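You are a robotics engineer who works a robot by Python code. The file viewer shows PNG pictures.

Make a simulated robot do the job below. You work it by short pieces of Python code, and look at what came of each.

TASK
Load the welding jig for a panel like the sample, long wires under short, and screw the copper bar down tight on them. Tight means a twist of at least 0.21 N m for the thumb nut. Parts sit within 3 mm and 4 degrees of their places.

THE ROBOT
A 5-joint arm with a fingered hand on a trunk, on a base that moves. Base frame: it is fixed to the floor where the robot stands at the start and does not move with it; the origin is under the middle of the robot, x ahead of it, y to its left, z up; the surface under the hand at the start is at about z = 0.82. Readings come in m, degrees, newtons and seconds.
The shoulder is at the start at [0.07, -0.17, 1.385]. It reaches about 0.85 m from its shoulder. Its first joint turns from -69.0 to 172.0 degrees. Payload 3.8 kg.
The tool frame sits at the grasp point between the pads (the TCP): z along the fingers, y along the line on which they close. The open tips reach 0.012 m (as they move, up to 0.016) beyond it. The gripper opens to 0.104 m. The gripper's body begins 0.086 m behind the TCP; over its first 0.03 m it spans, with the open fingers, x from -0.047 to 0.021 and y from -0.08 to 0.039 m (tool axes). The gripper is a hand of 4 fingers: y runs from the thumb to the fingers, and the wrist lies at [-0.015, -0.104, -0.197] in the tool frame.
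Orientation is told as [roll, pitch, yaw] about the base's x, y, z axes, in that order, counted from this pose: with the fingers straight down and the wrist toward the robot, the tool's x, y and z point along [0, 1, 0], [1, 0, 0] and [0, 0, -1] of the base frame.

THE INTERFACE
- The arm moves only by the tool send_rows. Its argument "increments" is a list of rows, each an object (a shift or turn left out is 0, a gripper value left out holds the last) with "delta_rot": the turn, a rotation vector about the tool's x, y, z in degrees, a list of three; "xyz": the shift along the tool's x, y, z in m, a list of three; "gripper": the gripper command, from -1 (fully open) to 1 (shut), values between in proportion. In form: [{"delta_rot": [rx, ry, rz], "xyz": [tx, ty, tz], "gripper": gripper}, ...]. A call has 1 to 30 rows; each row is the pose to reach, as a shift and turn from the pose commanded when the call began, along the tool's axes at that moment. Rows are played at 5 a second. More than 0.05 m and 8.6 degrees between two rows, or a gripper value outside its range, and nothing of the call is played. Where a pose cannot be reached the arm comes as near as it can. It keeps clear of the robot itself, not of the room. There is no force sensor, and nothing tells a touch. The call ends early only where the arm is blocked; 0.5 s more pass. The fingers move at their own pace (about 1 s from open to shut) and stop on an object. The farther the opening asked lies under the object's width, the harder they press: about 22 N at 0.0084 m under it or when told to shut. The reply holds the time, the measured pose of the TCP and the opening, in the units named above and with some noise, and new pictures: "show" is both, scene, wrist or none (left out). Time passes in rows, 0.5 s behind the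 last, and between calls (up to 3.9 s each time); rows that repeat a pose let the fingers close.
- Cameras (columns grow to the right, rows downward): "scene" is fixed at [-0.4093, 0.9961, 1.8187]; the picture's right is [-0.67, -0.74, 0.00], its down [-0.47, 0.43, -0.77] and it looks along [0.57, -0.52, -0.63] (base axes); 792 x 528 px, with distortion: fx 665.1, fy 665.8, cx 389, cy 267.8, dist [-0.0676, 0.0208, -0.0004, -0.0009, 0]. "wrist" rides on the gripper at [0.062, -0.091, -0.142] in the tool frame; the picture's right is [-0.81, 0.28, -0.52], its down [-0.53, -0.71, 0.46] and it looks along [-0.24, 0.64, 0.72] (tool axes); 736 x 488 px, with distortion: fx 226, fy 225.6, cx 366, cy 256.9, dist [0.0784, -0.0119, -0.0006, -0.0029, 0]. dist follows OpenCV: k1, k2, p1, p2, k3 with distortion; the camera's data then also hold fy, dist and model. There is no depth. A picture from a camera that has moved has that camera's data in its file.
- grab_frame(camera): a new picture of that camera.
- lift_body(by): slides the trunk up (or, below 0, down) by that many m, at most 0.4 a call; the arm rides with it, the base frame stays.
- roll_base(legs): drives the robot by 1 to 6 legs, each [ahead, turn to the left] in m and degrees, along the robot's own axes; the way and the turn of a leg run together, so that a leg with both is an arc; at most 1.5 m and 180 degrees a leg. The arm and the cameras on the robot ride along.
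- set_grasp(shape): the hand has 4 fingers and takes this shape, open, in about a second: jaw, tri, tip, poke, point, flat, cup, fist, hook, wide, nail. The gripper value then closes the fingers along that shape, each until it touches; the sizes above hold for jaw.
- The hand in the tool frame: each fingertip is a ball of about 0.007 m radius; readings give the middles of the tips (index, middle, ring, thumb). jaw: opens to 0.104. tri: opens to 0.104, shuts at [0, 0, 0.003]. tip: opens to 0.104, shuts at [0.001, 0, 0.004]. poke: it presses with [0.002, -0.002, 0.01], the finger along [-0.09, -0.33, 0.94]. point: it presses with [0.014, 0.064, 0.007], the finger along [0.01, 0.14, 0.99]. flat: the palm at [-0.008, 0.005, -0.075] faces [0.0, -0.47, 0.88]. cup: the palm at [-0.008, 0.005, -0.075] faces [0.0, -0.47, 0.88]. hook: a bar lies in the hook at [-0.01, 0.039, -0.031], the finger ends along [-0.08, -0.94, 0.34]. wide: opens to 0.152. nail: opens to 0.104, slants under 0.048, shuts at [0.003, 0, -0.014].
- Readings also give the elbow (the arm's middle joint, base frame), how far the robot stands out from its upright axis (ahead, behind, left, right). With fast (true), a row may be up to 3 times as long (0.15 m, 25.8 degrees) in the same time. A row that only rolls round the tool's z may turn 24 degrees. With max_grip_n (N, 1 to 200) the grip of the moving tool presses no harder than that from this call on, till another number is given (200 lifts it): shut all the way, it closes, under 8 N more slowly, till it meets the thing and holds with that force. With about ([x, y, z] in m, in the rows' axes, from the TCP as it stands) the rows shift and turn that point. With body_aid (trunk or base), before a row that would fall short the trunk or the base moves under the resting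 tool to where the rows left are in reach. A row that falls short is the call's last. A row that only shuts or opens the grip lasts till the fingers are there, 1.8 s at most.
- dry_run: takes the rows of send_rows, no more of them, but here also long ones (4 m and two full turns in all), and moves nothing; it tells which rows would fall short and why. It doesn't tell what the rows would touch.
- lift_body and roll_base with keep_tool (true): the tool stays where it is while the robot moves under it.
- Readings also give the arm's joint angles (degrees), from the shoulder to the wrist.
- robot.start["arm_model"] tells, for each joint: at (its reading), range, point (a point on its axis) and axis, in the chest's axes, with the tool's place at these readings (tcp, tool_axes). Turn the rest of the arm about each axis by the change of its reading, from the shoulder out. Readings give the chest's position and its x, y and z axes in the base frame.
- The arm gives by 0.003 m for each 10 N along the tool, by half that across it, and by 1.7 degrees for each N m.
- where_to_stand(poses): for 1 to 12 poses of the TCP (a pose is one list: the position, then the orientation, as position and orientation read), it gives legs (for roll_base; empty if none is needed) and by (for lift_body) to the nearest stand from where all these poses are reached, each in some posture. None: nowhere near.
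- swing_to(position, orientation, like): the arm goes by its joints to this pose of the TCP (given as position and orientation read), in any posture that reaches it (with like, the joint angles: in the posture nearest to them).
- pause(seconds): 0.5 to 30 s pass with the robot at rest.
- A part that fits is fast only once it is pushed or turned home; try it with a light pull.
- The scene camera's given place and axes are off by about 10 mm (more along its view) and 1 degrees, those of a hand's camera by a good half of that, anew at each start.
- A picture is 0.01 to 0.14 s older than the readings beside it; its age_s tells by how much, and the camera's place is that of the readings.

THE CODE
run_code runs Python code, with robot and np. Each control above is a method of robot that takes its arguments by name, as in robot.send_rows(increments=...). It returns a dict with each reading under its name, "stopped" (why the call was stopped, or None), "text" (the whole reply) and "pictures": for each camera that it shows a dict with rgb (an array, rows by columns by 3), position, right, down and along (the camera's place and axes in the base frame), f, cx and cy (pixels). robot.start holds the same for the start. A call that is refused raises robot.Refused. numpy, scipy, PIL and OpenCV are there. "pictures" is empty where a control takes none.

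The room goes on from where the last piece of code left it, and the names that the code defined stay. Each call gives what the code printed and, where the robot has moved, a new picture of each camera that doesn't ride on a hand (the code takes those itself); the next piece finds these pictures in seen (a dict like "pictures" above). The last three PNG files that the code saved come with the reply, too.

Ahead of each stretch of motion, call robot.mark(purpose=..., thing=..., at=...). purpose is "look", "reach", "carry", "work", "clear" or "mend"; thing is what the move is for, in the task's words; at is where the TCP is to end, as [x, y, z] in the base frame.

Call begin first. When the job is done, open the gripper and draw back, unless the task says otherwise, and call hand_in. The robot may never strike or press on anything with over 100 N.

Request:
begin()

```text
The code runs in /workdir/runs/start0.
time: 0.0
position: [0.4723, -0.3865, 1.0287]
orientation: [0.1, 0.0, 0.0]
gripper_width: 0.1035
shape: jaw
fingertips: [[0.006, 0.0586, 0.0031], [-0.0105, 0.0592, 0.0047], [-0.0281, 0.0593, 0.0005], [0.0001, -0.0588, 0.0016]]
joint angles: [-53.0, 121.6, 0.0, 109.8, 0.0, -19.8, 121.6]
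elbow: [0.2294, -0.4594, 1.4694]
trunk travel left (down, up): [-0.837, 0.103]
robot x, y, heading: [0.0021, 0.0011, -0.0]
stands out: [0.549, 0.272, 0.309, 0.534]
chest position: [-0.0005, -0.0003, 1.3858]
chest axes: [[1.0, 0.0, 0.0], [0.0, 1.0, 0.0003], [0.0, -0.0003, 1.0]]
at 0 s; pictures: scene
```

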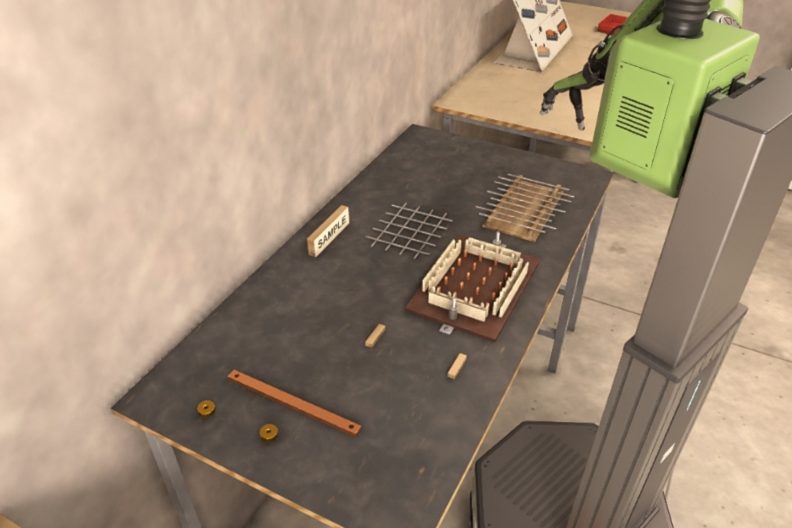

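```python
import cv2, json
from PIL import Image
print({k:(v if k!='pictures' else list(v.keys())) for k,v in robot.start.items()})
r=robot.grab_frame(camera='scene')
print(r.keys())
sc=r['pictures']['scene']
print({k:v for k,v in sc.items() if k!='rgb'})
w=robot.grab_frame(camera='wrist')['pictures']['wrist']
print({k:v for k,v in w.items() if k!='rgb'})
def save(im,name,box=None,s=1):
    if box is not None:
        im=im[box[1]:box[3],box[0]:box[2]]
    if s!=1: im=cv2.resize(im,None,fx=s,fy=s,interpolation=cv2.INTER_CUBIC)
    Image.fromarray(np.ascontiguousarray(im).astype(np.uint8)).save(name)
save(sc['rgb'],'a.png',(350,160,590,350),5)
save(w['rgb'],'b.png',None,2)
save(sc['rgb'],'c.png',(180,300,490,460),4)
```

```text
{'stopped': None, 'text': 'time: 0.0\nposition: [0.4723, -0.3865, 1.0287]\norientation: [0.1, 0.0, 0.0]\ngripper_width: 0.1035\nshape: jaw\nfingertips: [[0.006, 0.0586, 0.0031], [-0.0105, 0.0592, 0.0047], [-0.0281, 0.0593, 0.0005], [0.0001, -0.0588, 0.0016]]\njoint angles: [-53.0, 121.6, 0.0, 109.8, 0.0, -19.8, 121.6]\nelbow: [0.2294, -0.4594, 1.4694]\ntrunk travel left (down, up): [-0.837, 0.103]\nrobot x, y, heading: [0.0021, 0.0011, -0.0]\nstands out: [0.549, 0.272, 0.309, 0.534]\nchest position: [-0.0005, -0.0003, 1.3858]\nchest axes: [[1.0, 0.0, 0.0], [0.0, 1.0, 0.0003], [0.0, -0.0003, 1.0]]', 'time': 0.0, 'position': [0.4723, -0.3865, 1.0287], 'orientation': [0.1, 0.0, 0.0], 'gripper_width': 0.1035, 'shape': 'jaw', 'fingertips': [[0.006, 0.0586, 0.0031], [-0.0105, 0.0592, 0.0047], [-0.0281, 0.0593, 0.0005], [0.0001, -0.0588, 0.0016]], 'joint angles': [-53.0, 121.6, 0.0, 109.8, 0.0, -19.8, 121.6], 'elbow': [0.2294, -0.4594, 1.4694], 'trunk travel left (down, up)': [-0.837, 0.103], 'robot x, y, heading': [0.0021, 0.0011, -0.0], 'stands out': [0.549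, 0.272, 0.309, 0.534], 'chest position': [-0.0005, -0.0003, 1.3858], 'chest axes': [[1.0, 0.0, 0.0], [0.0, 1.0, 0.0003], [0.0, -0.0003, 1.0]], 'pictures': ['scene', 'wrist'], 'arm_model': {'at': [-52.98, 121.62, 0.0, 109.76, 0.0, -19.76, 121.61], 'range': [[-66.0, 170.0], [-23.0, 147.0], [0.0, 0.0], [2.0, 144.0], [0.0, 0.0], [-115.0, 115.0], [-172.0, 172.0]], 'point': [[0.0699, -0.1001, 0.0001], [0.0699, -0.1692, 0.0001], [0.1126, -0.256, 0.0323], [0.2299, -0.4583, 0.0837], [0.2862, -0.456, 0.0066], [0.3681, -0.4005, -0.1588], [0.4012, -0.4005, -0.2027]], 'axis': [[0.0, -1.0, 0.0003], [-0.6021, 0.0002, 0.7984], [0.0, 0.0, 0.0], [0.6799, 0.5243, 0.5126], [0.0, 0.0, 0.0], [0.6799, 0.5243, 0.5126], [0.602, -0.0001, -0.7985]], 'slides': [False, False, False, False, False, False, False], 'tcp': [0.4726, -0.3856, -0.356], 'tool_axes': [[-0.0001, 1.0, -0.0002], [1.0, 0.0001, 0.0003], [0.0003, -0.0002, -1.0]]}}
dict_keys(['stopped', 'text', 'taken', 'pictures'])
{'position': array([-0.4093,  0.9961,  1.8187]), 'right': array([-0.6743, -0.7384,  0.    ]), 'down': array([-0.468 ,  0.4274, -0.7735]), 'along': array([ 0.5712, -0.5216, -0.6338]), 'f': 665.1, 'cx': 389.0, 'cy': 267.8, 'fy': 665.8, 'dist': array([-0.0676,  0.0208, -0.0004, -0.0009,  0.    ]), 'model': 'radial', 'age_s': 0.113}
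{'position': array([ 0.3823, -0.3239,  1.1689]), 'right': array([ 0.2752, -0.8103,  0.5174]), 'down': array([-0.7128, -0.533 , -0.4559]), 'along': array([ 0.6453, -0.2434, -0.7241]), 'f': 226.0, 'cx': 366.0, 'cy': 256.9, 'fy': 225.6, 'dist': array([ 0.0784, -0.0119, -0.0006, -0.0029,  0.    ]), 'model': 'radial', 'age_s': 0.112}
at 0 s; pictures: a.png, b.png, c.png
```

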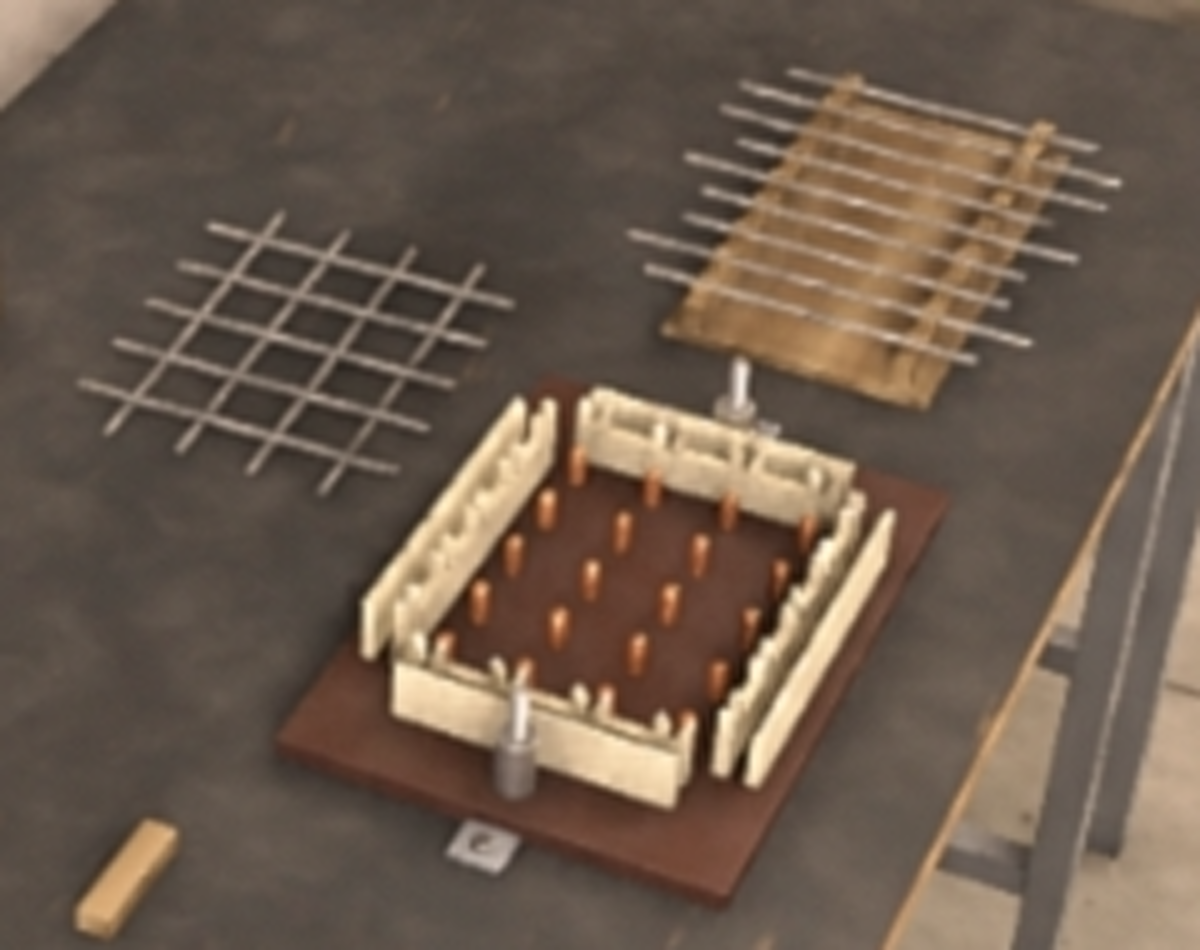

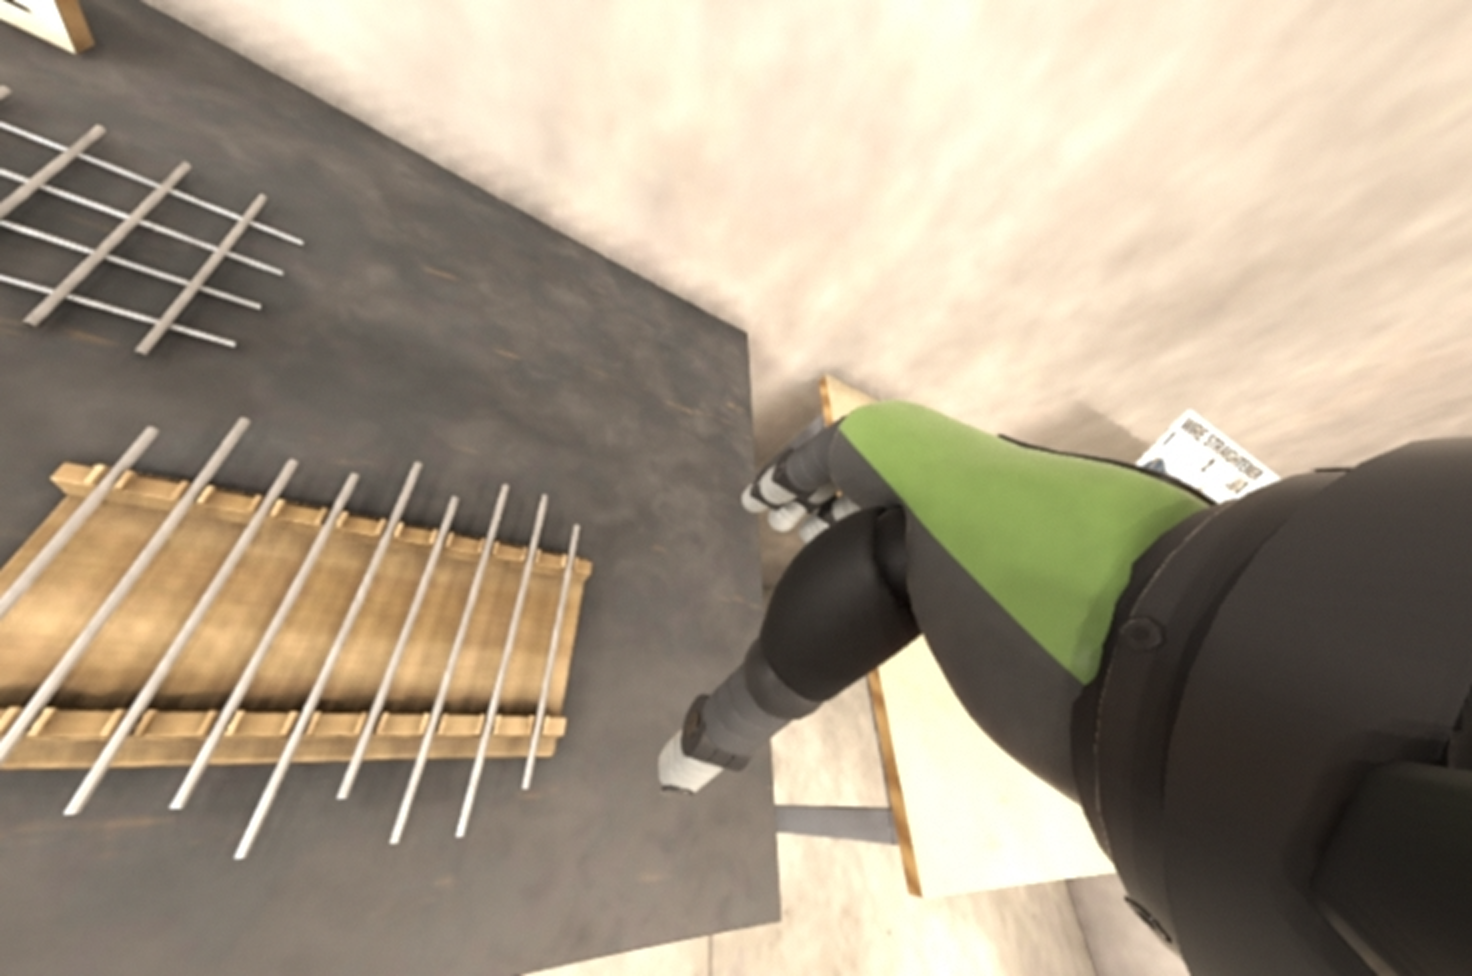

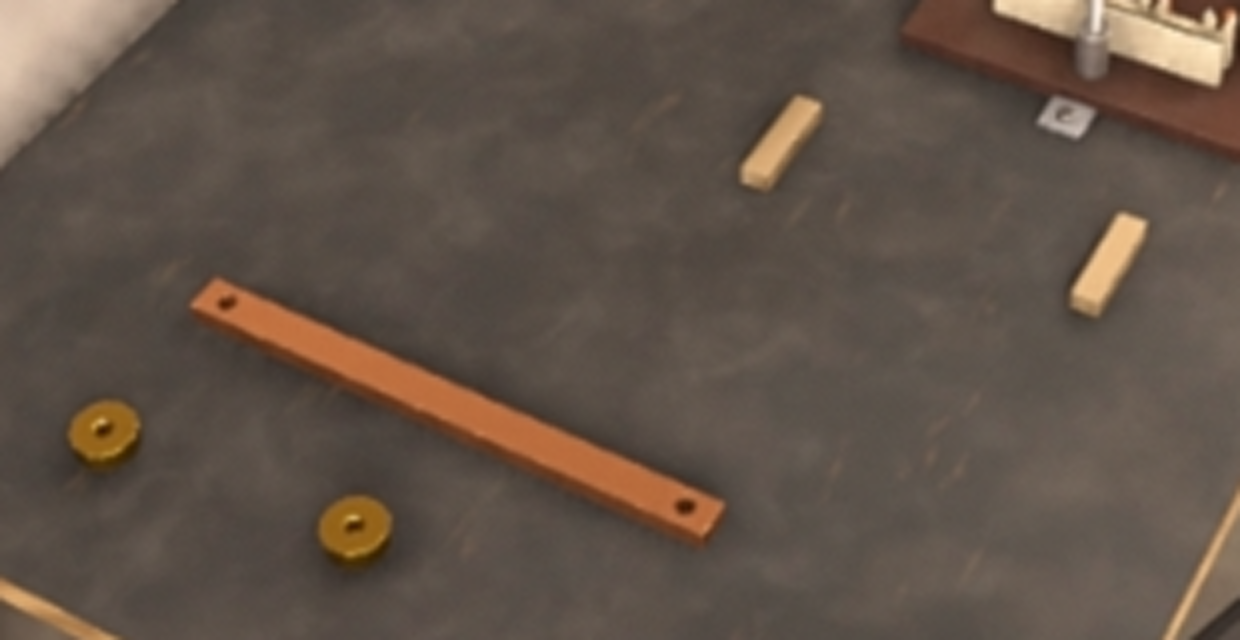

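```python
from scipy.spatial.transform import Rotation as Rot
np.set_printoptions(precision=4,suppress=True,linewidth=150)
def avg(cam,n=8):
    ps=[robot.grab_frame(camera=cam)['pictures'][cam] for i in range(n)]
    p=dict(ps[-1]); p['rgb']=np.mean([q['rgb'].astype(float) for q in ps],0).round().astype(np.uint8)
    for k in ['position','right','down','along']:
        p[k]=np.mean([q[k] for q in ps],0)
    return p
def Kof(c): return np.array([[c['f'],0,c['cx']],[0,c['fy'],c['cy']],[0,0,1.]])
def Rof(c):
    M=np.array([c['right'],c['down'],c['along']]).T
    U,S,Vt=np.linalg.svd(M); return U@Vt
def rays(c,uv):
    uv=np.array(uv,float).reshape(-1,1,2)
    n=cv2.undistortPointsIter(uv,Kof(c),np.array(c['dist'],float),None,None,(cv2.TERM_CRITERIA_COUNT|cv2.TERM_CRITERIA_EPS,100,1e-9)).reshape(-1,2)
    d=np.c_[n,np.ones(len(n))]@Rof(c).T
    return d/np.linalg.norm(d,axis=1,keepdims=True)
def onz(c,uv,z):
    d=rays(c,uv); t=(z-c['position'][2])/d[:,2]
    return c['position']+d*t[:,None]
def proj(c,P):
    P=np.array(P,float).reshape(-1,3)
    Q=(P-c['position'])@Rof(c)
    x=Q[:,0]/Q[:,2]; y=Q[:,1]/Q[:,2]; k1,k2,p1,p2,k3=c['dist']
    r2=x*x+y*y; f=1+k1*r2+k2*r2**2+k3*r2**3
    xd=x*f+2*p1*x*y+p2*(r2+2*x*x); yd=y*f+p1*(r2+2*y*y)+2*p2*x*y
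    return np.c_[c['f']*xd+c['cx'],c['fy']*yd+c['cy']]
def ortho(c,x0,x1,y0,y1,z,res=0.0005):
    # picture up = +x, picture right = -y
    xs=np.arange(x1,x0,-res); ys=np.arange(y1,y0,-res)
    X,Y=np.meshgrid(xs,ys,indexing='ij')
    uv=proj(c,np.c_[X.ravel(),Y.ravel(),np.full(X.size,z)]).astype(np.float32)
    return cv2.remap(c['rgb'],uv[:,0].reshape(X.shape),uv[:,1].reshape(X.shape),cv2.INTER_CUBIC)
S0=avg('scene',12); W0=avg('wrist',12)
save(ortho(S0,0.2,0.9,-0.55,0.8,0.82,0.001),'a.png')
save(S0['rgb'],'b.png',(400,220,550,345),9)
print(onz(S0,[(415,124),(612,172),(112,408),(440,527)],0.82))
print(onz(W0,[(373,166),(390,459)],0.82))
print(onz(S0,[(205,408),(268,432),(236,375),(351,426),(453,317),(497,243)],0.82))
```

```text
[[ 0.9747 -0.3816  0.82  ]
 [ 0.3775 -0.6004  0.82  ]
 [ 0.5354  0.8477  0.82  ]
 [-0.0531  0.5589  0.82  ]]
[[ 1.0032 -0.3613  0.82  ]
 [ 0.4037 -0.5813  0.82  ]]
[[ 0.4164  0.7144  0.82  ]
 [ 0.2903  0.6569  0.82  ]
 [ 0.4477  0.6253  0.82  ]
 [ 0.1986  0.5357  0.82  ]
 [ 0.2722  0.1851  0.82  ]
 [ 0.3813 -0.0898  0.82  ]]
at 0 s; pictures: a.png, b.png
```

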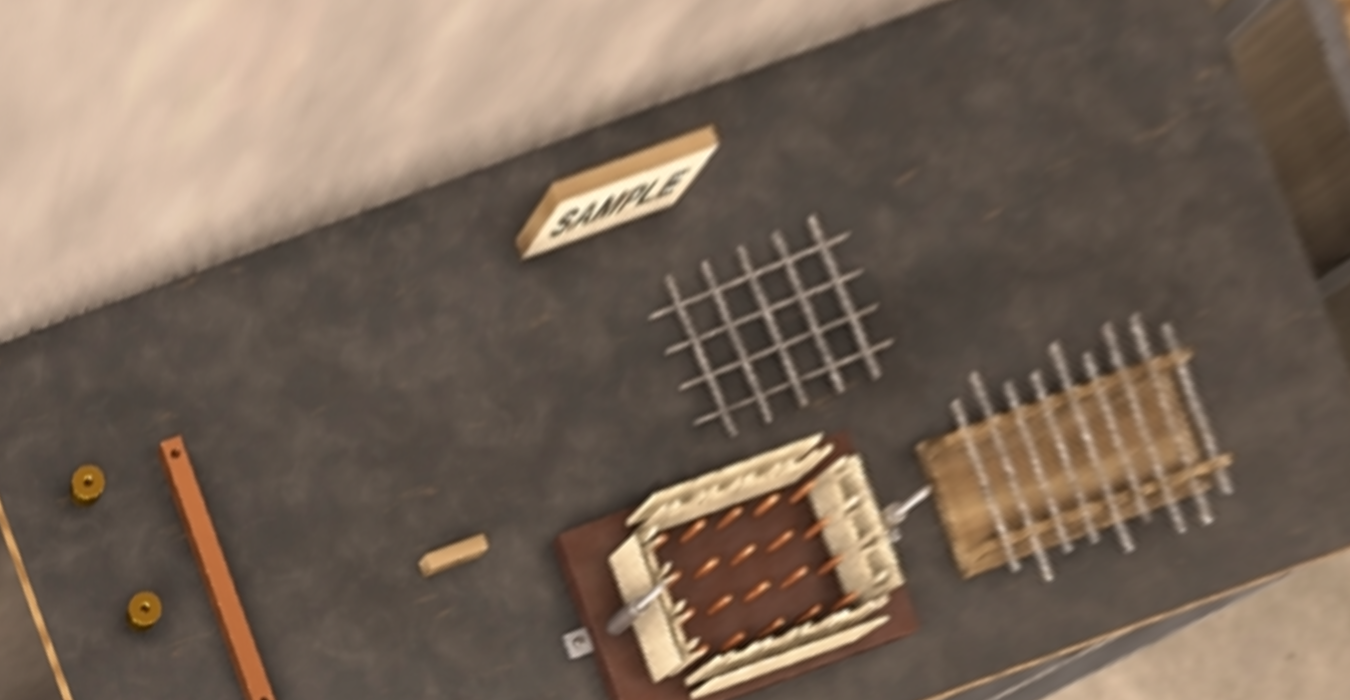

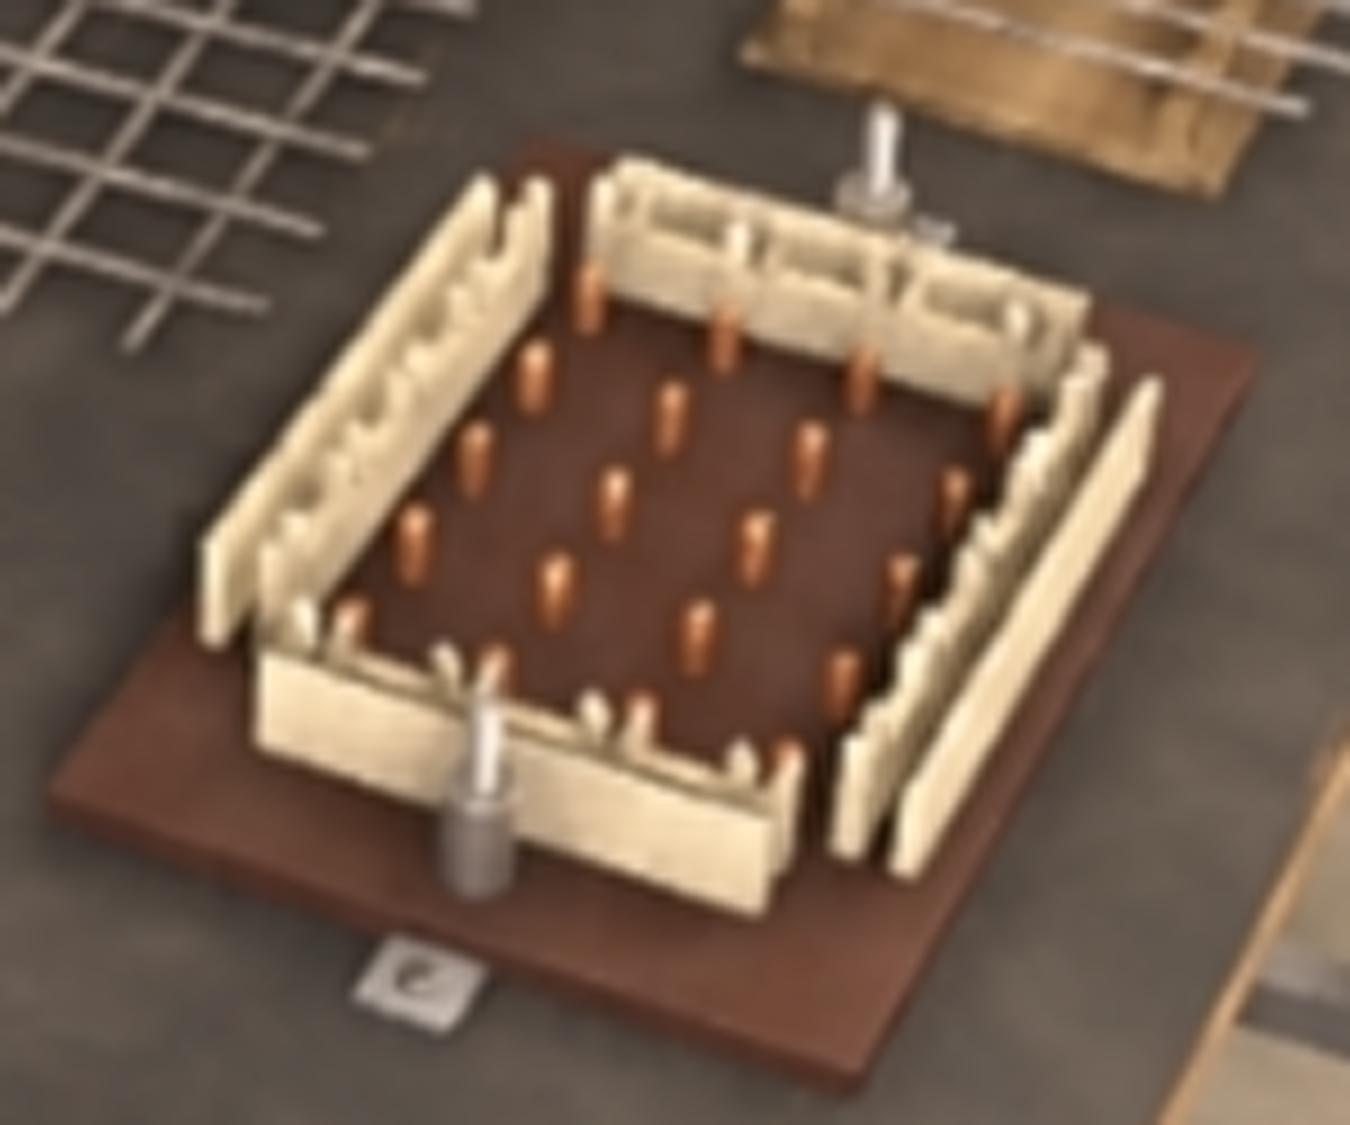

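```python
AM=robot.start['arm_model']
R0=np.array([[0,1,0],[1,0,0],[0,0,-1.]]).T
def rpy2R(o): return Rot.from_euler('xyz',o,degrees=True).as_matrix()@R0
def R2rpy(R): return Rot.from_matrix(R@R0.T).as_euler('xyz',degrees=True)
JI=[0,1,3,5,6]
q0=np.array(AM['at'])[JI]; PT=np.array(AM['point'])[JI]; AX=np.array(AM['axis'])[JI]; AX/=np.linalg.norm(AX,axis=1,keepdims=True)
RNG=np.array(AM['range'])[JI]
TA=np.array(AM['tool_axes']).T; U,_,Vt=np.linalg.svd(TA); TA=U@Vt
def fkc(q,pts=False):
    R=np.eye(3); t=np.zeros(3); P=[]
    for i in range(5):
        P.append(R@PT[i]+t)
        Ri=Rot.from_rotvec(AX[i]*np.radians(q[i]-q0[i])).as_matrix()
        t=R@(PT[i]-Ri@PT[i])+t; R=R@Ri
    if pts: return R@np.array(AM['tcp'])+t,R@TA,P
    return R@np.array(AM['tcp'])+t,R@TA
print(fkc(q0))
print(fkc(np.zeros(5),True))
for inc in [dict(xyz=[0.05,0,0]),dict(xyz=[0.2,0,0]),dict(xyz=[0,0,0.15]),dict(xyz=[0,0.1,0]),dict(delta_rot=[0,0,-30]),dict(delta_rot=[0,0,30]),dict(delta_rot=[0,0,-90])]:
    r=robot.dry_run(increments=[inc]); print(inc,r)
```

```text
(array([ 0.4726, -0.3856, -0.356 ]), array([[-0.0001,  1.    ,  0.0003],
       [ 1.    ,  0.0001, -0.0002],
       [-0.0002,  0.0003, -1.    ]]))
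(array([ 0.0347, -0.1544, -0.8433]), array([[-0.    ,  0.7988, -0.6016],
       [ 1.    , -0.    , -0.0001],
       [-0.0001, -0.6016, -0.7988]]), [array([ 0.0699, -0.1001,  0.0001]), array([ 0.0699, -0.1692,  0.0001]), array([ 0.0996, -0.1693, -0.3394]), array([ 0.07  , -0.1693, -0.6229]), array([ 0.07  , -0.1693, -0.6779])])
{'xyz': [0.05, 0, 0]} {'stopped': None, 'text': "would fall short: row 1 (row 1: the arm can't take that pose from this posture; short by 0.038 m and 0.0 degrees; no clear posture reaches the last pose from here; it does with the tool turned by [0.0, -30.0, 0.0] degrees about the base axes; with body_aid the robot looks for a place from which the rows are in reach)\nfingertips at the last pose, as now bent (base frame): [[0.531, -0.33, 1.026], [0.532, -0.347, 1.025], [0.532, -0.364, 1.029], [0.414, -0.336, 1.027]]", 'would fall short': "row 1 (row 1: the arm can't take that pose from this posture; short by 0.038 m and 0.0 degrees; no clear posture reaches the last pose from here; it does with the tool turned by [0.0, -30.0, 0.0] degrees about the base axes; with body_aid the robot looks for a place from which the rows are in reach)", 'fingertips at the last pose, as now bent (base frame)': [[0.531, -0.33, 1.026], [0.532, -0.347, 1.025], [0.532, -0.364, 1.029], [0.414, -0.336, 1.027]], 'pictures': {}}
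{'xyz': [0.2, 0, 0]} {'stopped': None, 'text': "would fall short: row 1 (row 1: the arm can't take that pose from this posture; short by 0.188 m and 0.0 degrees; no clear posture reaches the last pose from here; with body_aid the robot looks for a place from which the rows are in reach)\nfingertips at the last pose, as now bent (base frame): [[0.531, -0.18, 1.026], [0.532, -0.197, 1.025], [0.532, -0.214, 1.029], [0.414, -0.186, 1.027]]", 'would fall short': "row 1 (row 1: the arm can't take that pose from this posture; short by 0.188 m and 0.0 degrees; no clear posture reaches the last pose from here; with body_aid the robot looks for a place from which the rows are in reach)", 'fingertips at the last pose, as now bent (base frame)': [[0.531, -0.18, 1.026], [0.532, -0.197, 1.025], [0.532, -0.214, 1.029], [0.414, -0.186, 1.027]], 'pictures': {}}
{'xyz': [0, 0, 0.15]} {'stopped': None, 'text': "would fall short: row 1 (row 1: the arm can't take that pose from this posture; short by 0.149 m and 0.0 degrees; the last pose is in reach with the trunk moved by -0.15 m; with body_aid the robot looks for a place from which the rows are in reach)\nfingertips at the last pose, as now bent (base frame): [[0.531, -0.38, 0.876], [0.532, -0.397, 0.875], [0.532, -0.414, 0.879], [0.414, -0.386, 0.877]]", 'would fall short': "row 1 (row 1: the arm can't take that pose from this posture; short by 0.149 m and 0.0 degrees; the last pose is in reach with the trunk moved by -0.15 m; with body_aid the robot looks for a place from which the rows are in reach)", 'fingertips at the last pose, as now bent (base frame)': [[0.531, -0.38, 0.876], [0.532, -0.397, 0.875], [0.532, -0.414, 0.879], [0.414, -0.386, 0.877]], 'pictures': {}}
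{'xyz': [0, 0.1, 0]} {'stopped': None, 'text': "would fall short: row 1 (row 1: the arm can't take that pose from this posture; short by 0.097 m and 0.0 degrees; no clear posture reaches the last pose from here; it does with the base 0.1 m ahead and 0.0 to the left; with body_aid the robot looks for a place from which the rows are in reach)\nfingertips at the last pose, as now bent (base frame): [[0.631, -0.38, 1.026], [0.632, -0.397, 1.025], [0.632, -0.414, 1.029], [0.514, -0.386, 1.027]]", 'would fall short': "row 1 (row 1: the arm can't take that pose from this posture; short by 0.097 m and 0.0 degrees; no clear posture reaches the last pose from here; it does with the base 0.1 m ahead and 0.0 to the left; with body_aid the robot looks for a place from which the rows are in reach)", 'fingertips at the last pose, as now bent (base frame)': [[0.631, -0.38, 1.026], [0.632, -0.397, 1.025], [0.632, -0.414, 1.029], [0.514, -0.386, 1.027]], 'pictures': {}}
{'delta_rot': [0, 0, -30]} {'stopped': None, 'text': "would fall short: row 1 (row 1: the arm can't take that pose from this posture; short by 0.002 m and 26.0 degrees; no clear posture reaches the last pose from here; with body_aid the robot looks for a place from which the rows are in reach)\nfingertips at the last pose, as now bent (base frame): [[0.52, -0.352, 1.026], [0.529, -0.366, 1.025], [0.538, -0.381, 1.029], [0.422, -0.415, 1.027]]", 'would fall short': "row 1 (row 1: the arm can't take that pose from this posture; short by 0.002 m and 26.0 degrees; no clear posture reaches the last pose from here; with body_aid the robot looks for a place from which the rows are in reach)", 'fingertips at the last pose, as now bent (base frame)': [[0.52, -0.352, 1.026], [0.529, -0.366, 1.025], [0.538, -0.381, 1.029], [0.422, -0.415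, 1.027]], 'pictures': {}}
{'delta_rot': [0, 0, 30]} {'stopped': None, 'text': "would fall short: row 1 (row 1: the arm can't take that pose from this posture; short by 0.001 m and 28.0 degrees; no clear posture reaches the last pose from here; it does with the base -0.2 m ahead and 0.0 to the left and the trunk moved by -0.3; it does with the tool turned by [-14.0, -4.0, 0.0] degrees about the base axes; with body_aid the robot looks for a place from which the rows are in reach)\nfingertips at the last pose, as now bent (base frame): [[0.526, -0.41, 1.026], [0.518, -0.425, 1.025], [0.51, -0.44, 1.029], [0.422, -0.356, 1.027]]", 'would fall short': "row 1 (row 1: the arm can't take that pose from this posture; short by 0.001 m and 28.0 degrees; no clear posture reaches the last pose from here; it does with the base -0.2 m ahead and 0.0 to the left and the trunk moved by -0.3; it does with the tool turned by [-14.0, -4.0, 0.0] degrees about the base axes; with body_aid the robot looks for a place from which the rows are in reach)", 'fingertips at the last pose, as now bent (base frame)': [[0.526, -0.41, 1.026], [0.518, -0.425, 1.025], [0.51, -0.44, 1.029], [0.422, -0.356, 1.027]], 'pictures': {}}
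{'delta_rot': [0, 0, -90]} {'stopped': None, 'text': "would fall short: row 1 (row 1: the arm can't take that pose from this posture; short by 0.002 m and 88.0 degrees; the last pose is in reach with the trunk moved by -0.15 m; with body_aid the robot looks for a place from which the rows are in reach)\nfingertips at the last pose, as now bent (base frame): [[0.467, -0.328, 1.026], [0.484, -0.327, 1.025], [0.501, -0.327, 1.029], [0.473, -0.445, 1.027]]", 'would fall short': "row 1 (row 1: the arm can't take that pose from this posture; short by 0.002 m and 88.0 degrees; the last pose is in reach with the trunk moved by -0.15 m; with body_aid the robot looks for a place from which the rows are in reach)", 'fingertips at the last pose, as now bent (base frame)': [[0.467, -0.328, 1.026], [0.484, -0.327, 1.025], [0.501, -0.327, 1.029], [0.473, -0.445, 1.027]], 'pictures': {}}
at 0 s; pictures: scene
```

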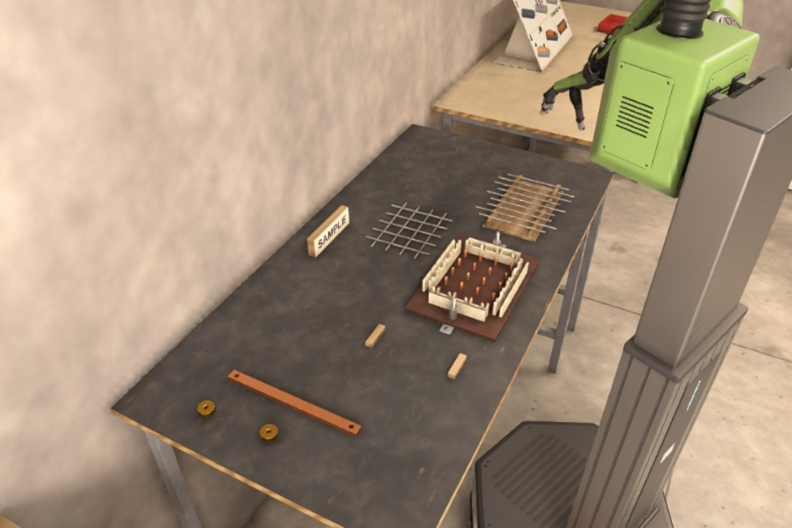

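```python
from scipy.optimize import least_squares, brentq
p_z,R_z,P_z=fkc(np.zeros(5),True)
SH=np.array([0.0699,-0.1692,0.0]); EL0=P_z[2]-SH; WR0=P_z[3]-P_z[2]; EL0[1]=0; WR0[1]=0
W_tool=R_z.T@(P_z[3]-p_z); A_tool=R_z.T@np.array([0,0,-1.])
print(W_tool,A_tool,EL0,WR0)
def rx(a): c,s=np.cos(a),np.sin(a); return np.array([[1,0,0],[0,c,-s],[0,s,c]])
def ry(a): c,s=np.cos(a),np.sin(a); return np.array([[c,0,s],[0,1,0],[-s,0,c]])
def rz(a): c,s=np.cos(a),np.sin(a); return np.array([[c,-s,0],[s,c,0],[0,0,1]])
D=np.pi/180
def fk(q,pts=False):
    a=np.array(q)*D
    R1=ry(-a[0])@rx(-a[1]); E=SH+R1@EL0; R2=R1@ry(-a[2]); W=E+R2@WR0
    R=R2@ry(-a[3])@rz(-a[4])@R_z
    if pts: return W-R@W_tool,R,E,W
    return W-R@W_tool,R
for q in [q0,[10,20,30,40,50]]:
    print(fk(q)[0]-fkc(q)[0],np.abs(fk(q)[1]-fkc(q)[1]).max())
L1=np.linalg.norm(EL0); L2=np.linalg.norm(WR0)
a1=np.arctan2(EL0[0],-EL0[2]); a2=np.arctan2(WR0[0],-WR0[2])
def ik6(p,R):
    # returns list of (q5, humeral twist that would be needed), chest frame
    W=p+R@W_tool; a=R@A_tool; d=W-SH; L=np.linalg.norm(d)
    c=(L*L-L1*L1-L2*L2)/(2*L1*L2)
    if abs(c)>1: return []
    q4=np.arccos(c)+a1-a2
    n=np.cross(d,a); nn=np.linalg.norm(n)
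    if nn<1e-6: return []
    n/=nn; out=[]
    dl=EL0+ry(-q4)@WR0; dl/=np.linalg.norm(dl); Ml=np.c_[dl,[0,1,0],np.cross(dl,[0,1,0])]
    for s in (1,-1):
        M=np.c_[d/L,s*n,np.cross(d/L,s*n)]; R1=M@Ml.T
        xa=R1[:,0]
        res=np.arcsin(xa[1])
        q1=np.arctan2(xa[2],xa[0]); Rr=ry(q1)@R1; q2=-np.arctan2(Rr[2,1]-Rr[1,2],Rr[1,1]+Rr[2,2])
        Rw=(R1@ry(-q4)).T@R@R_z.T
        q6=np.arctan2(-Rw[0,2],Rw[2,2]); q7=-np.arctan2(Rw[1,0],Rw[1,1])
        out.append((np.array([q1,q2,q4,q6,q7])/D,res/D))
    return out
print(ik6(*fk(q0)),ik6(*fk([10,20,30,40,50])))
def inr(q,m=0): return np.all(q>=RNG[:,0]+m) and np.all(q<=RNG[:,1]-m)
def solve1(fun,lo,hi,n=25,m=1):
    # fun(t)->(p,R) in chest frame; find t where the 5-joint arm takes the pose
    ts=np.linspace(lo,hi,n); out=[]
    vals=[ik6(*fun(t)) for t in ts]
    for b in (0,1):
        for i in range(n-1):
            if vals[i] and vals[i+1] and vals[i][b][1]*vals[i+1][b][1]<=0:
                try: t=brentq(lambda t: ik6(*fun(t))[b][1],ts[i],ts[i+1],xtol=1e-5)
                except Exception: continue
                q,res=ik6(*fun(t))[b]
                if abs(res)<0.05 and inr(q,m): out.append((t,q))
    return out
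TH=20.4
def T2B(u,v,z=0): return rz(TH*D)@np.array([u,v,z])
def tochest(p,R,base):
    Rb=rz(base[2]*D); return Rb.T@(np.array(p)-np.array([base[0],base[1],base[3]])),Rb.T@R
def pitches(p,yaw,base,roll=0,lim=50):
    return solve1(lambda t: tochest(p,rz(yaw*D)@ry(t*D)@rx(roll*D)@R0,base),-lim,lim)
for h in [1.486,1.386,1.3,1.2,1.1]:
    print('h',h)
    for name,p,yaws in [('rack far',T2B(0.32,-0.5,0.845),[TH+90,TH-90]),('rack near',T2B(0.32,-0.28,0.845),[TH+90,TH-90]),('jig short',T2B(0.317,-0.065,0.86),[TH+90,TH-90]),('jig long',T2B(0.317,-0.065,0.86),[TH,TH+180])]:
        print(' ',name,[(round(y),[(round(t),q.round().astype(int).tolist()) for t,q in pitches(p,y,(0,0,0,h))]) for y in yaws])
```

```text
[-0.0149 -0.1044 -0.1972] [0.0001 0.6016 0.7988] [ 0.0297  0.     -0.3394] [-0.0296  0.     -0.2835]
[ 0.      0.0001 -0.0002] 0.0002986350165990549
[-0.      0.0001 -0.0001] 0.0003213347283883561
[(array([  23.9562,  -11.0975,  109.76  , -102.8237,  -58.39  ]), np.float64(-57.70534077302277)), (array([-52.98, 121.62, 109.76, -19.76, 121.61]), np.float64(-1.3607768320688426e-14))] [(array([-144.1048,  162.0806,   30.    ,  -72.6779, -130.    ]), np.float64(-9.03190243600538)), (array([10., 20., 30., 40., 50.]), np.float64(-2.4834888641889218e-14))]
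h 1.486
  rack far [(110, [(49, [20, 11, 49, -64, -114])]), (-70, [(19, [18, 17, 51, -62, 65])])]
  rack near [(110, [(32, [6, -5, 73, -80, -110])]), (-70, [(35, [4, 2, 75, -78, 70])])]
  jig short [(110, []), (-70, [])]
  jig long [(20, []), (200, [])]
h 1.386
  rack far [(110, []), (-70, [(15, [11, 21, 81, -83, 67])])]
  rack near [(110, [(31, [4, -6, 95, -101, -110])]), (-70, [(35, [1, 2, 98, -99, 70])])]
  jig short [(110, []), (-70, [])]
  jig long [(20, []), (200, [])]
h 1.3
  rack far [(110, []), (-70, [(12, [11, 24, 97, -98, 67])])]
  rack near [(110, []), (-70, [])]
  jig short [(110, []), (-70, [])]
  jig long [(20, []), (200, [])]
h 1.2
  rack far [(110, []), (-70, [])]
  rack near [(110, []), (-70, [])]
  jig short [(110, []), (-70, [])]
  jig long [(20, []), (200, [])]
h 1.1
  rack far [(110, [(5, [-55, 142, 77, 67, 42])]), (-70, [])]
  rack near [(110, []), (-70, [])]
  jig short [(110, []), (-70, [])]
  jig long [(20, []), (200, [])]
at 0 s; pictures: none, as the robot has not moved
```

```python
import time
def ik6v(P,R):
    # vectorised: P (N,3), R (N,3,3) chest frame -> q (2,N,5), res (2,N)
    P=np.asarray(P,float); R=np.broadcast_to(R,(len(P),3,3))
    W=P+R@W_tool; a=R@A_tool; d=W-SH; L=np.linalg.norm(d,axis=1)
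    c=(L*L-L1*L1-L2*L2)/(2*L1*L2); bad=np.abs(c)>1
    q4=np.arccos(np.clip(c,-1,1))+a1-a2
    n=np.cross(d,a); n/=np.linalg.norm(n,axis=1,keepdims=True)+1e-12
    def ryv(t):
        M=np.zeros((len(t),3,3)); M[:,0,0]=M[:,2,2]=np.cos(t); M[:,0,2]=np.sin(t); M[:,2,0]=-np.sin(t); M[:,1,1]=1; return M
    R4=ryv(-q4); dl=EL0+R4@WR0; dl/=np.linalg.norm(dl,axis=1,keepdims=True); ey=np.broadcast_to([0,1.,0],dl.shape)
    Ml=np.stack([dl,ey,np.cross(dl,ey)],2); dn=d/L[:,None]; Q=[];RS=[]
    for s in (1,-1):
        M=np.stack([dn,s*n,np.cross(dn,s*n)],2); R1=M@Ml.transpose(0,2,1)
        res=np.arcsin(np.clip(R1[:,1,0],-1,1)); q1=np.arctan2(R1[:,2,0],R1[:,0,0]); Rr=ryv(q1)@R1
        q2=-np.arctan2(Rr[:,2,1]-Rr[:,1,2],Rr[:,1,1]+Rr[:,2,2])
        Rw=(R1@R4).transpose(0,2,1)@R@R_z.T
        q6=np.arctan2(-Rw[:,0,2],Rw[:,2,2]); q7=-np.arctan2(Rw[:,1,0],Rw[:,1,1])
        res=res/D; res[bad]=np.nan
        Q.append(np.stack([q1,q2,q4,q6,q7],1)/D); RS.append(res)
    return np.array(Q),np.array(RS)
try:
    import matplotlib; matplotlib.use('Agg'); import matplotlib.pyplot as plt; print('mpl ok')
except Exception as e: print(e)
xs=np.arange(0.85,-0.2,-0.015); ys=np.arange(0.35,-0.95,-0.015); zs=np.arange(-0.64,-0.1,0.015)
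X,Y,Z=np.meshgrid(xs,ys,zs,indexing='ij'); PP=np.c_[X.ravel(),Y.ravel(),Z.ravel()]
tiles=[]
t0=time.time()
for yaw in range(-180,180,30):
    Q,RS=ik6v(PP,rz(yaw*D)@R0)
    ok=np.all((Q>=RNG[:,0])&(Q<=RNG[:,1]),2)&np.isfinite(RS)
    RS=np.where(ok,RS,np.nan).reshape(2,*X.shape)
    cr=(RS[...,:-1]*RS[...,1:]<=0)&(np.abs(RS[...,1:])<15)
    cr=cr.any(0); has=cr.any(2); zi=cr.argmax(2)
    im=cv2.applyColorMap((zi/len(zs)*255).astype(np.uint8),cv2.COLORMAP_JET)[:,:,::-1].copy(); im[~has]=40
    im=cv2.resize(im,None,fx=4,fy=4,interpolation=cv2.INTER_NEAREST)
    def px(x,y): return (int((0.35-y)/0.015*4),int((0.85-x)/0.015*4))
    for g in np.arange(-1,1,0.2):
        cv2.line(im,px(g,1),px(g,-1),(90,90,90),1); cv2.line(im,px(1,g),px(-1,g),(90,90,90),1)
    cv2.circle(im,px(0,0),5,(255,255,255),-1); cv2.circle(im,px(0.07,-0.17),3,(255,255,255),-1)
    cv2.putText(im,str(yaw),(5,20),0,0.7,(255,255,255),2); tiles.append(im)
print(time.time()-t0)
save(np.vstack([np.hstack(tiles[i*4:i*4+4]) for i in range(3)]),'a.png')
save(S0['rgb'],'b.png',(440,0,792,528),2)
```

```text
No module named 'matplotlib'
7.679505825042725
at 0 s; pictures: a.png, b.png
```

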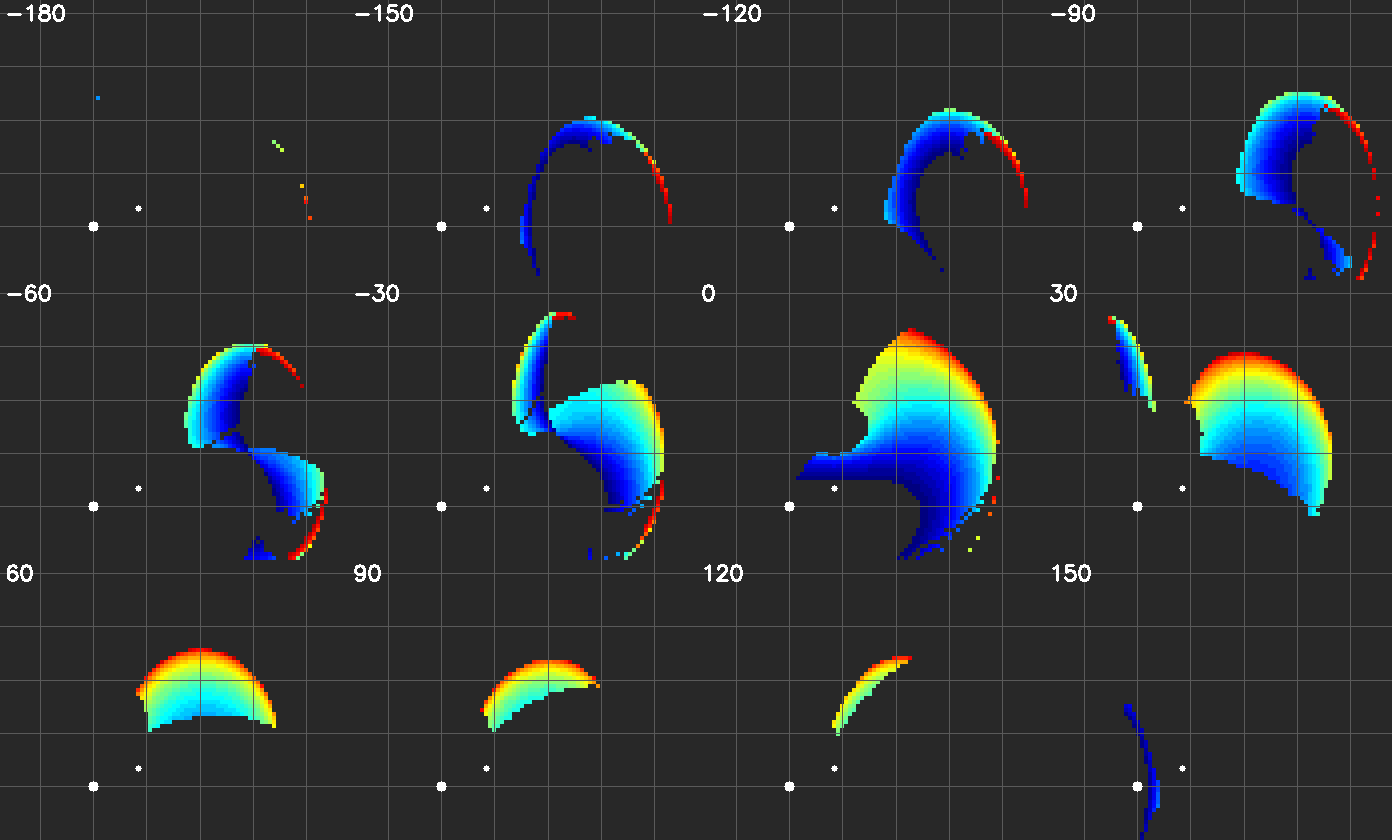

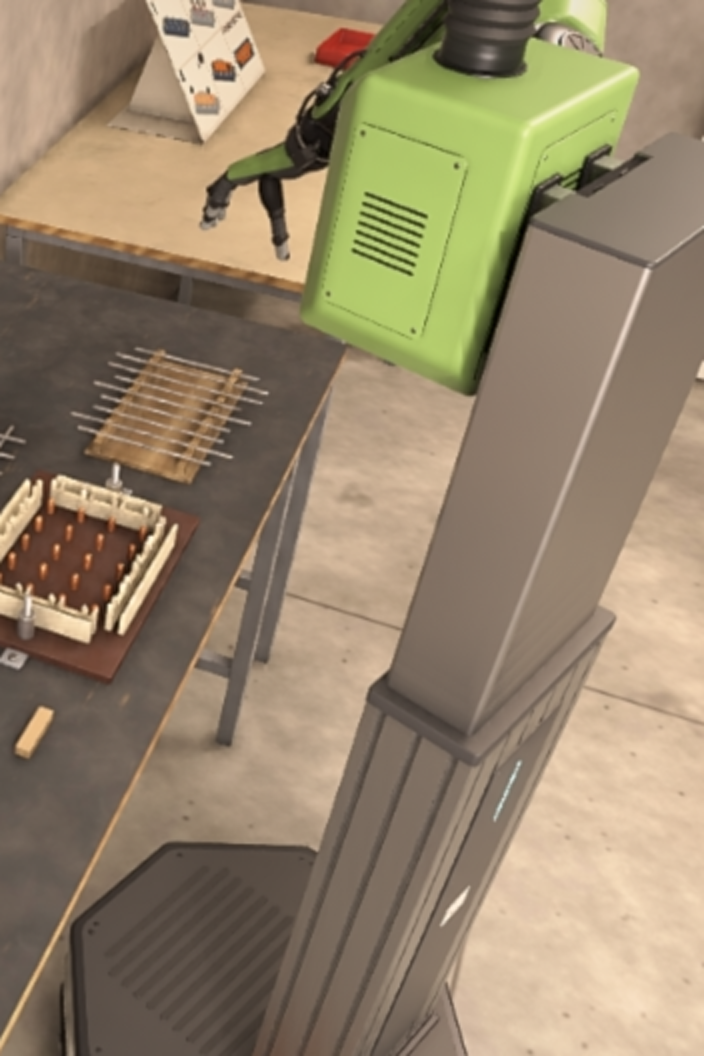

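```python
def zoom(c,box,s,name=None,grid=10,pts=None,gamma=1.0):
    im=c['rgb'] if isinstance(c,dict) else c
    x0,y0,x1,y1=box
    M=np.array([[s,0,-x0*s],[0,s,-y0*s]],float)   # pixel centre (x,y) -> ((x-x0)s,(y-y0)s)
    o=cv2.warpAffine(im,M,(int((x1-x0)*s),int((y1-y0)*s)),flags=cv2.INTER_CUBIC)
    if gamma!=1: o=(255*(o/255.)**gamma).astype(np.uint8)
    if grid:
        for x in range((x0//grid+1)*grid,x1,grid):
            cv2.line(o,(int((x-x0)*s),0),(int((x-x0)*s),8),(0,255,255),1); cv2.putText(o,str(x),(int((x-x0)*s)-12,20),0,0.4,(0,255,255),1)
        for y in range((y0//grid+1)*grid,y1,grid):
            cv2.line(o,(0,int((y-y0)*s)),(8,int((y-y0)*s)),(0,255,255),1); cv2.putText(o,str(y),(10,int((y-y0)*s)+4),0,0.4,(0,255,255),1)
    if pts is not None:
        for p in np.array(pts).reshape(-1,2):
            if np.all(np.isfinite(p)) and np.abs(p).max()<5000: cv2.drawMarker(o,(int(round((p[0]-x0)*s)),int(round((p[1]-y0)*s))),(0,255,0),cv2.MARKER_CROSS,9,1)
    if name: save(o,name)
    return o
zoom(S0,(460,160,590,250),10,'a.png')
zoom(W0,(0,190,320,450),4,'b.png',20)
zoom(S0,(355,190,465,270),10,'c.png')
def ony(c,uv,y):
    d=rays(c,uv); t=(y-c['position'][1])/d[:,1]; return c['position']+d*t[:,None]
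print(ony(S0,[(620,35),(702,62),(592,158),(677,194),(705,112),(763,132),(626,345),(677,375)],0.11))
```

```text
[[ 0.0642  0.11    1.4782]
 [-0.0636  0.11    1.4773]
 [ 0.0676  0.11    1.2728]
 [-0.0846  0.11    1.2766]
 [-0.0877  0.11    1.4128]
 [-0.1695  0.11    1.4147]
 [-0.0806  0.11    0.9482]
 [-0.1832  0.11    0.951 ]]
at 0 s; pictures: a.png, b.png, c.png
```

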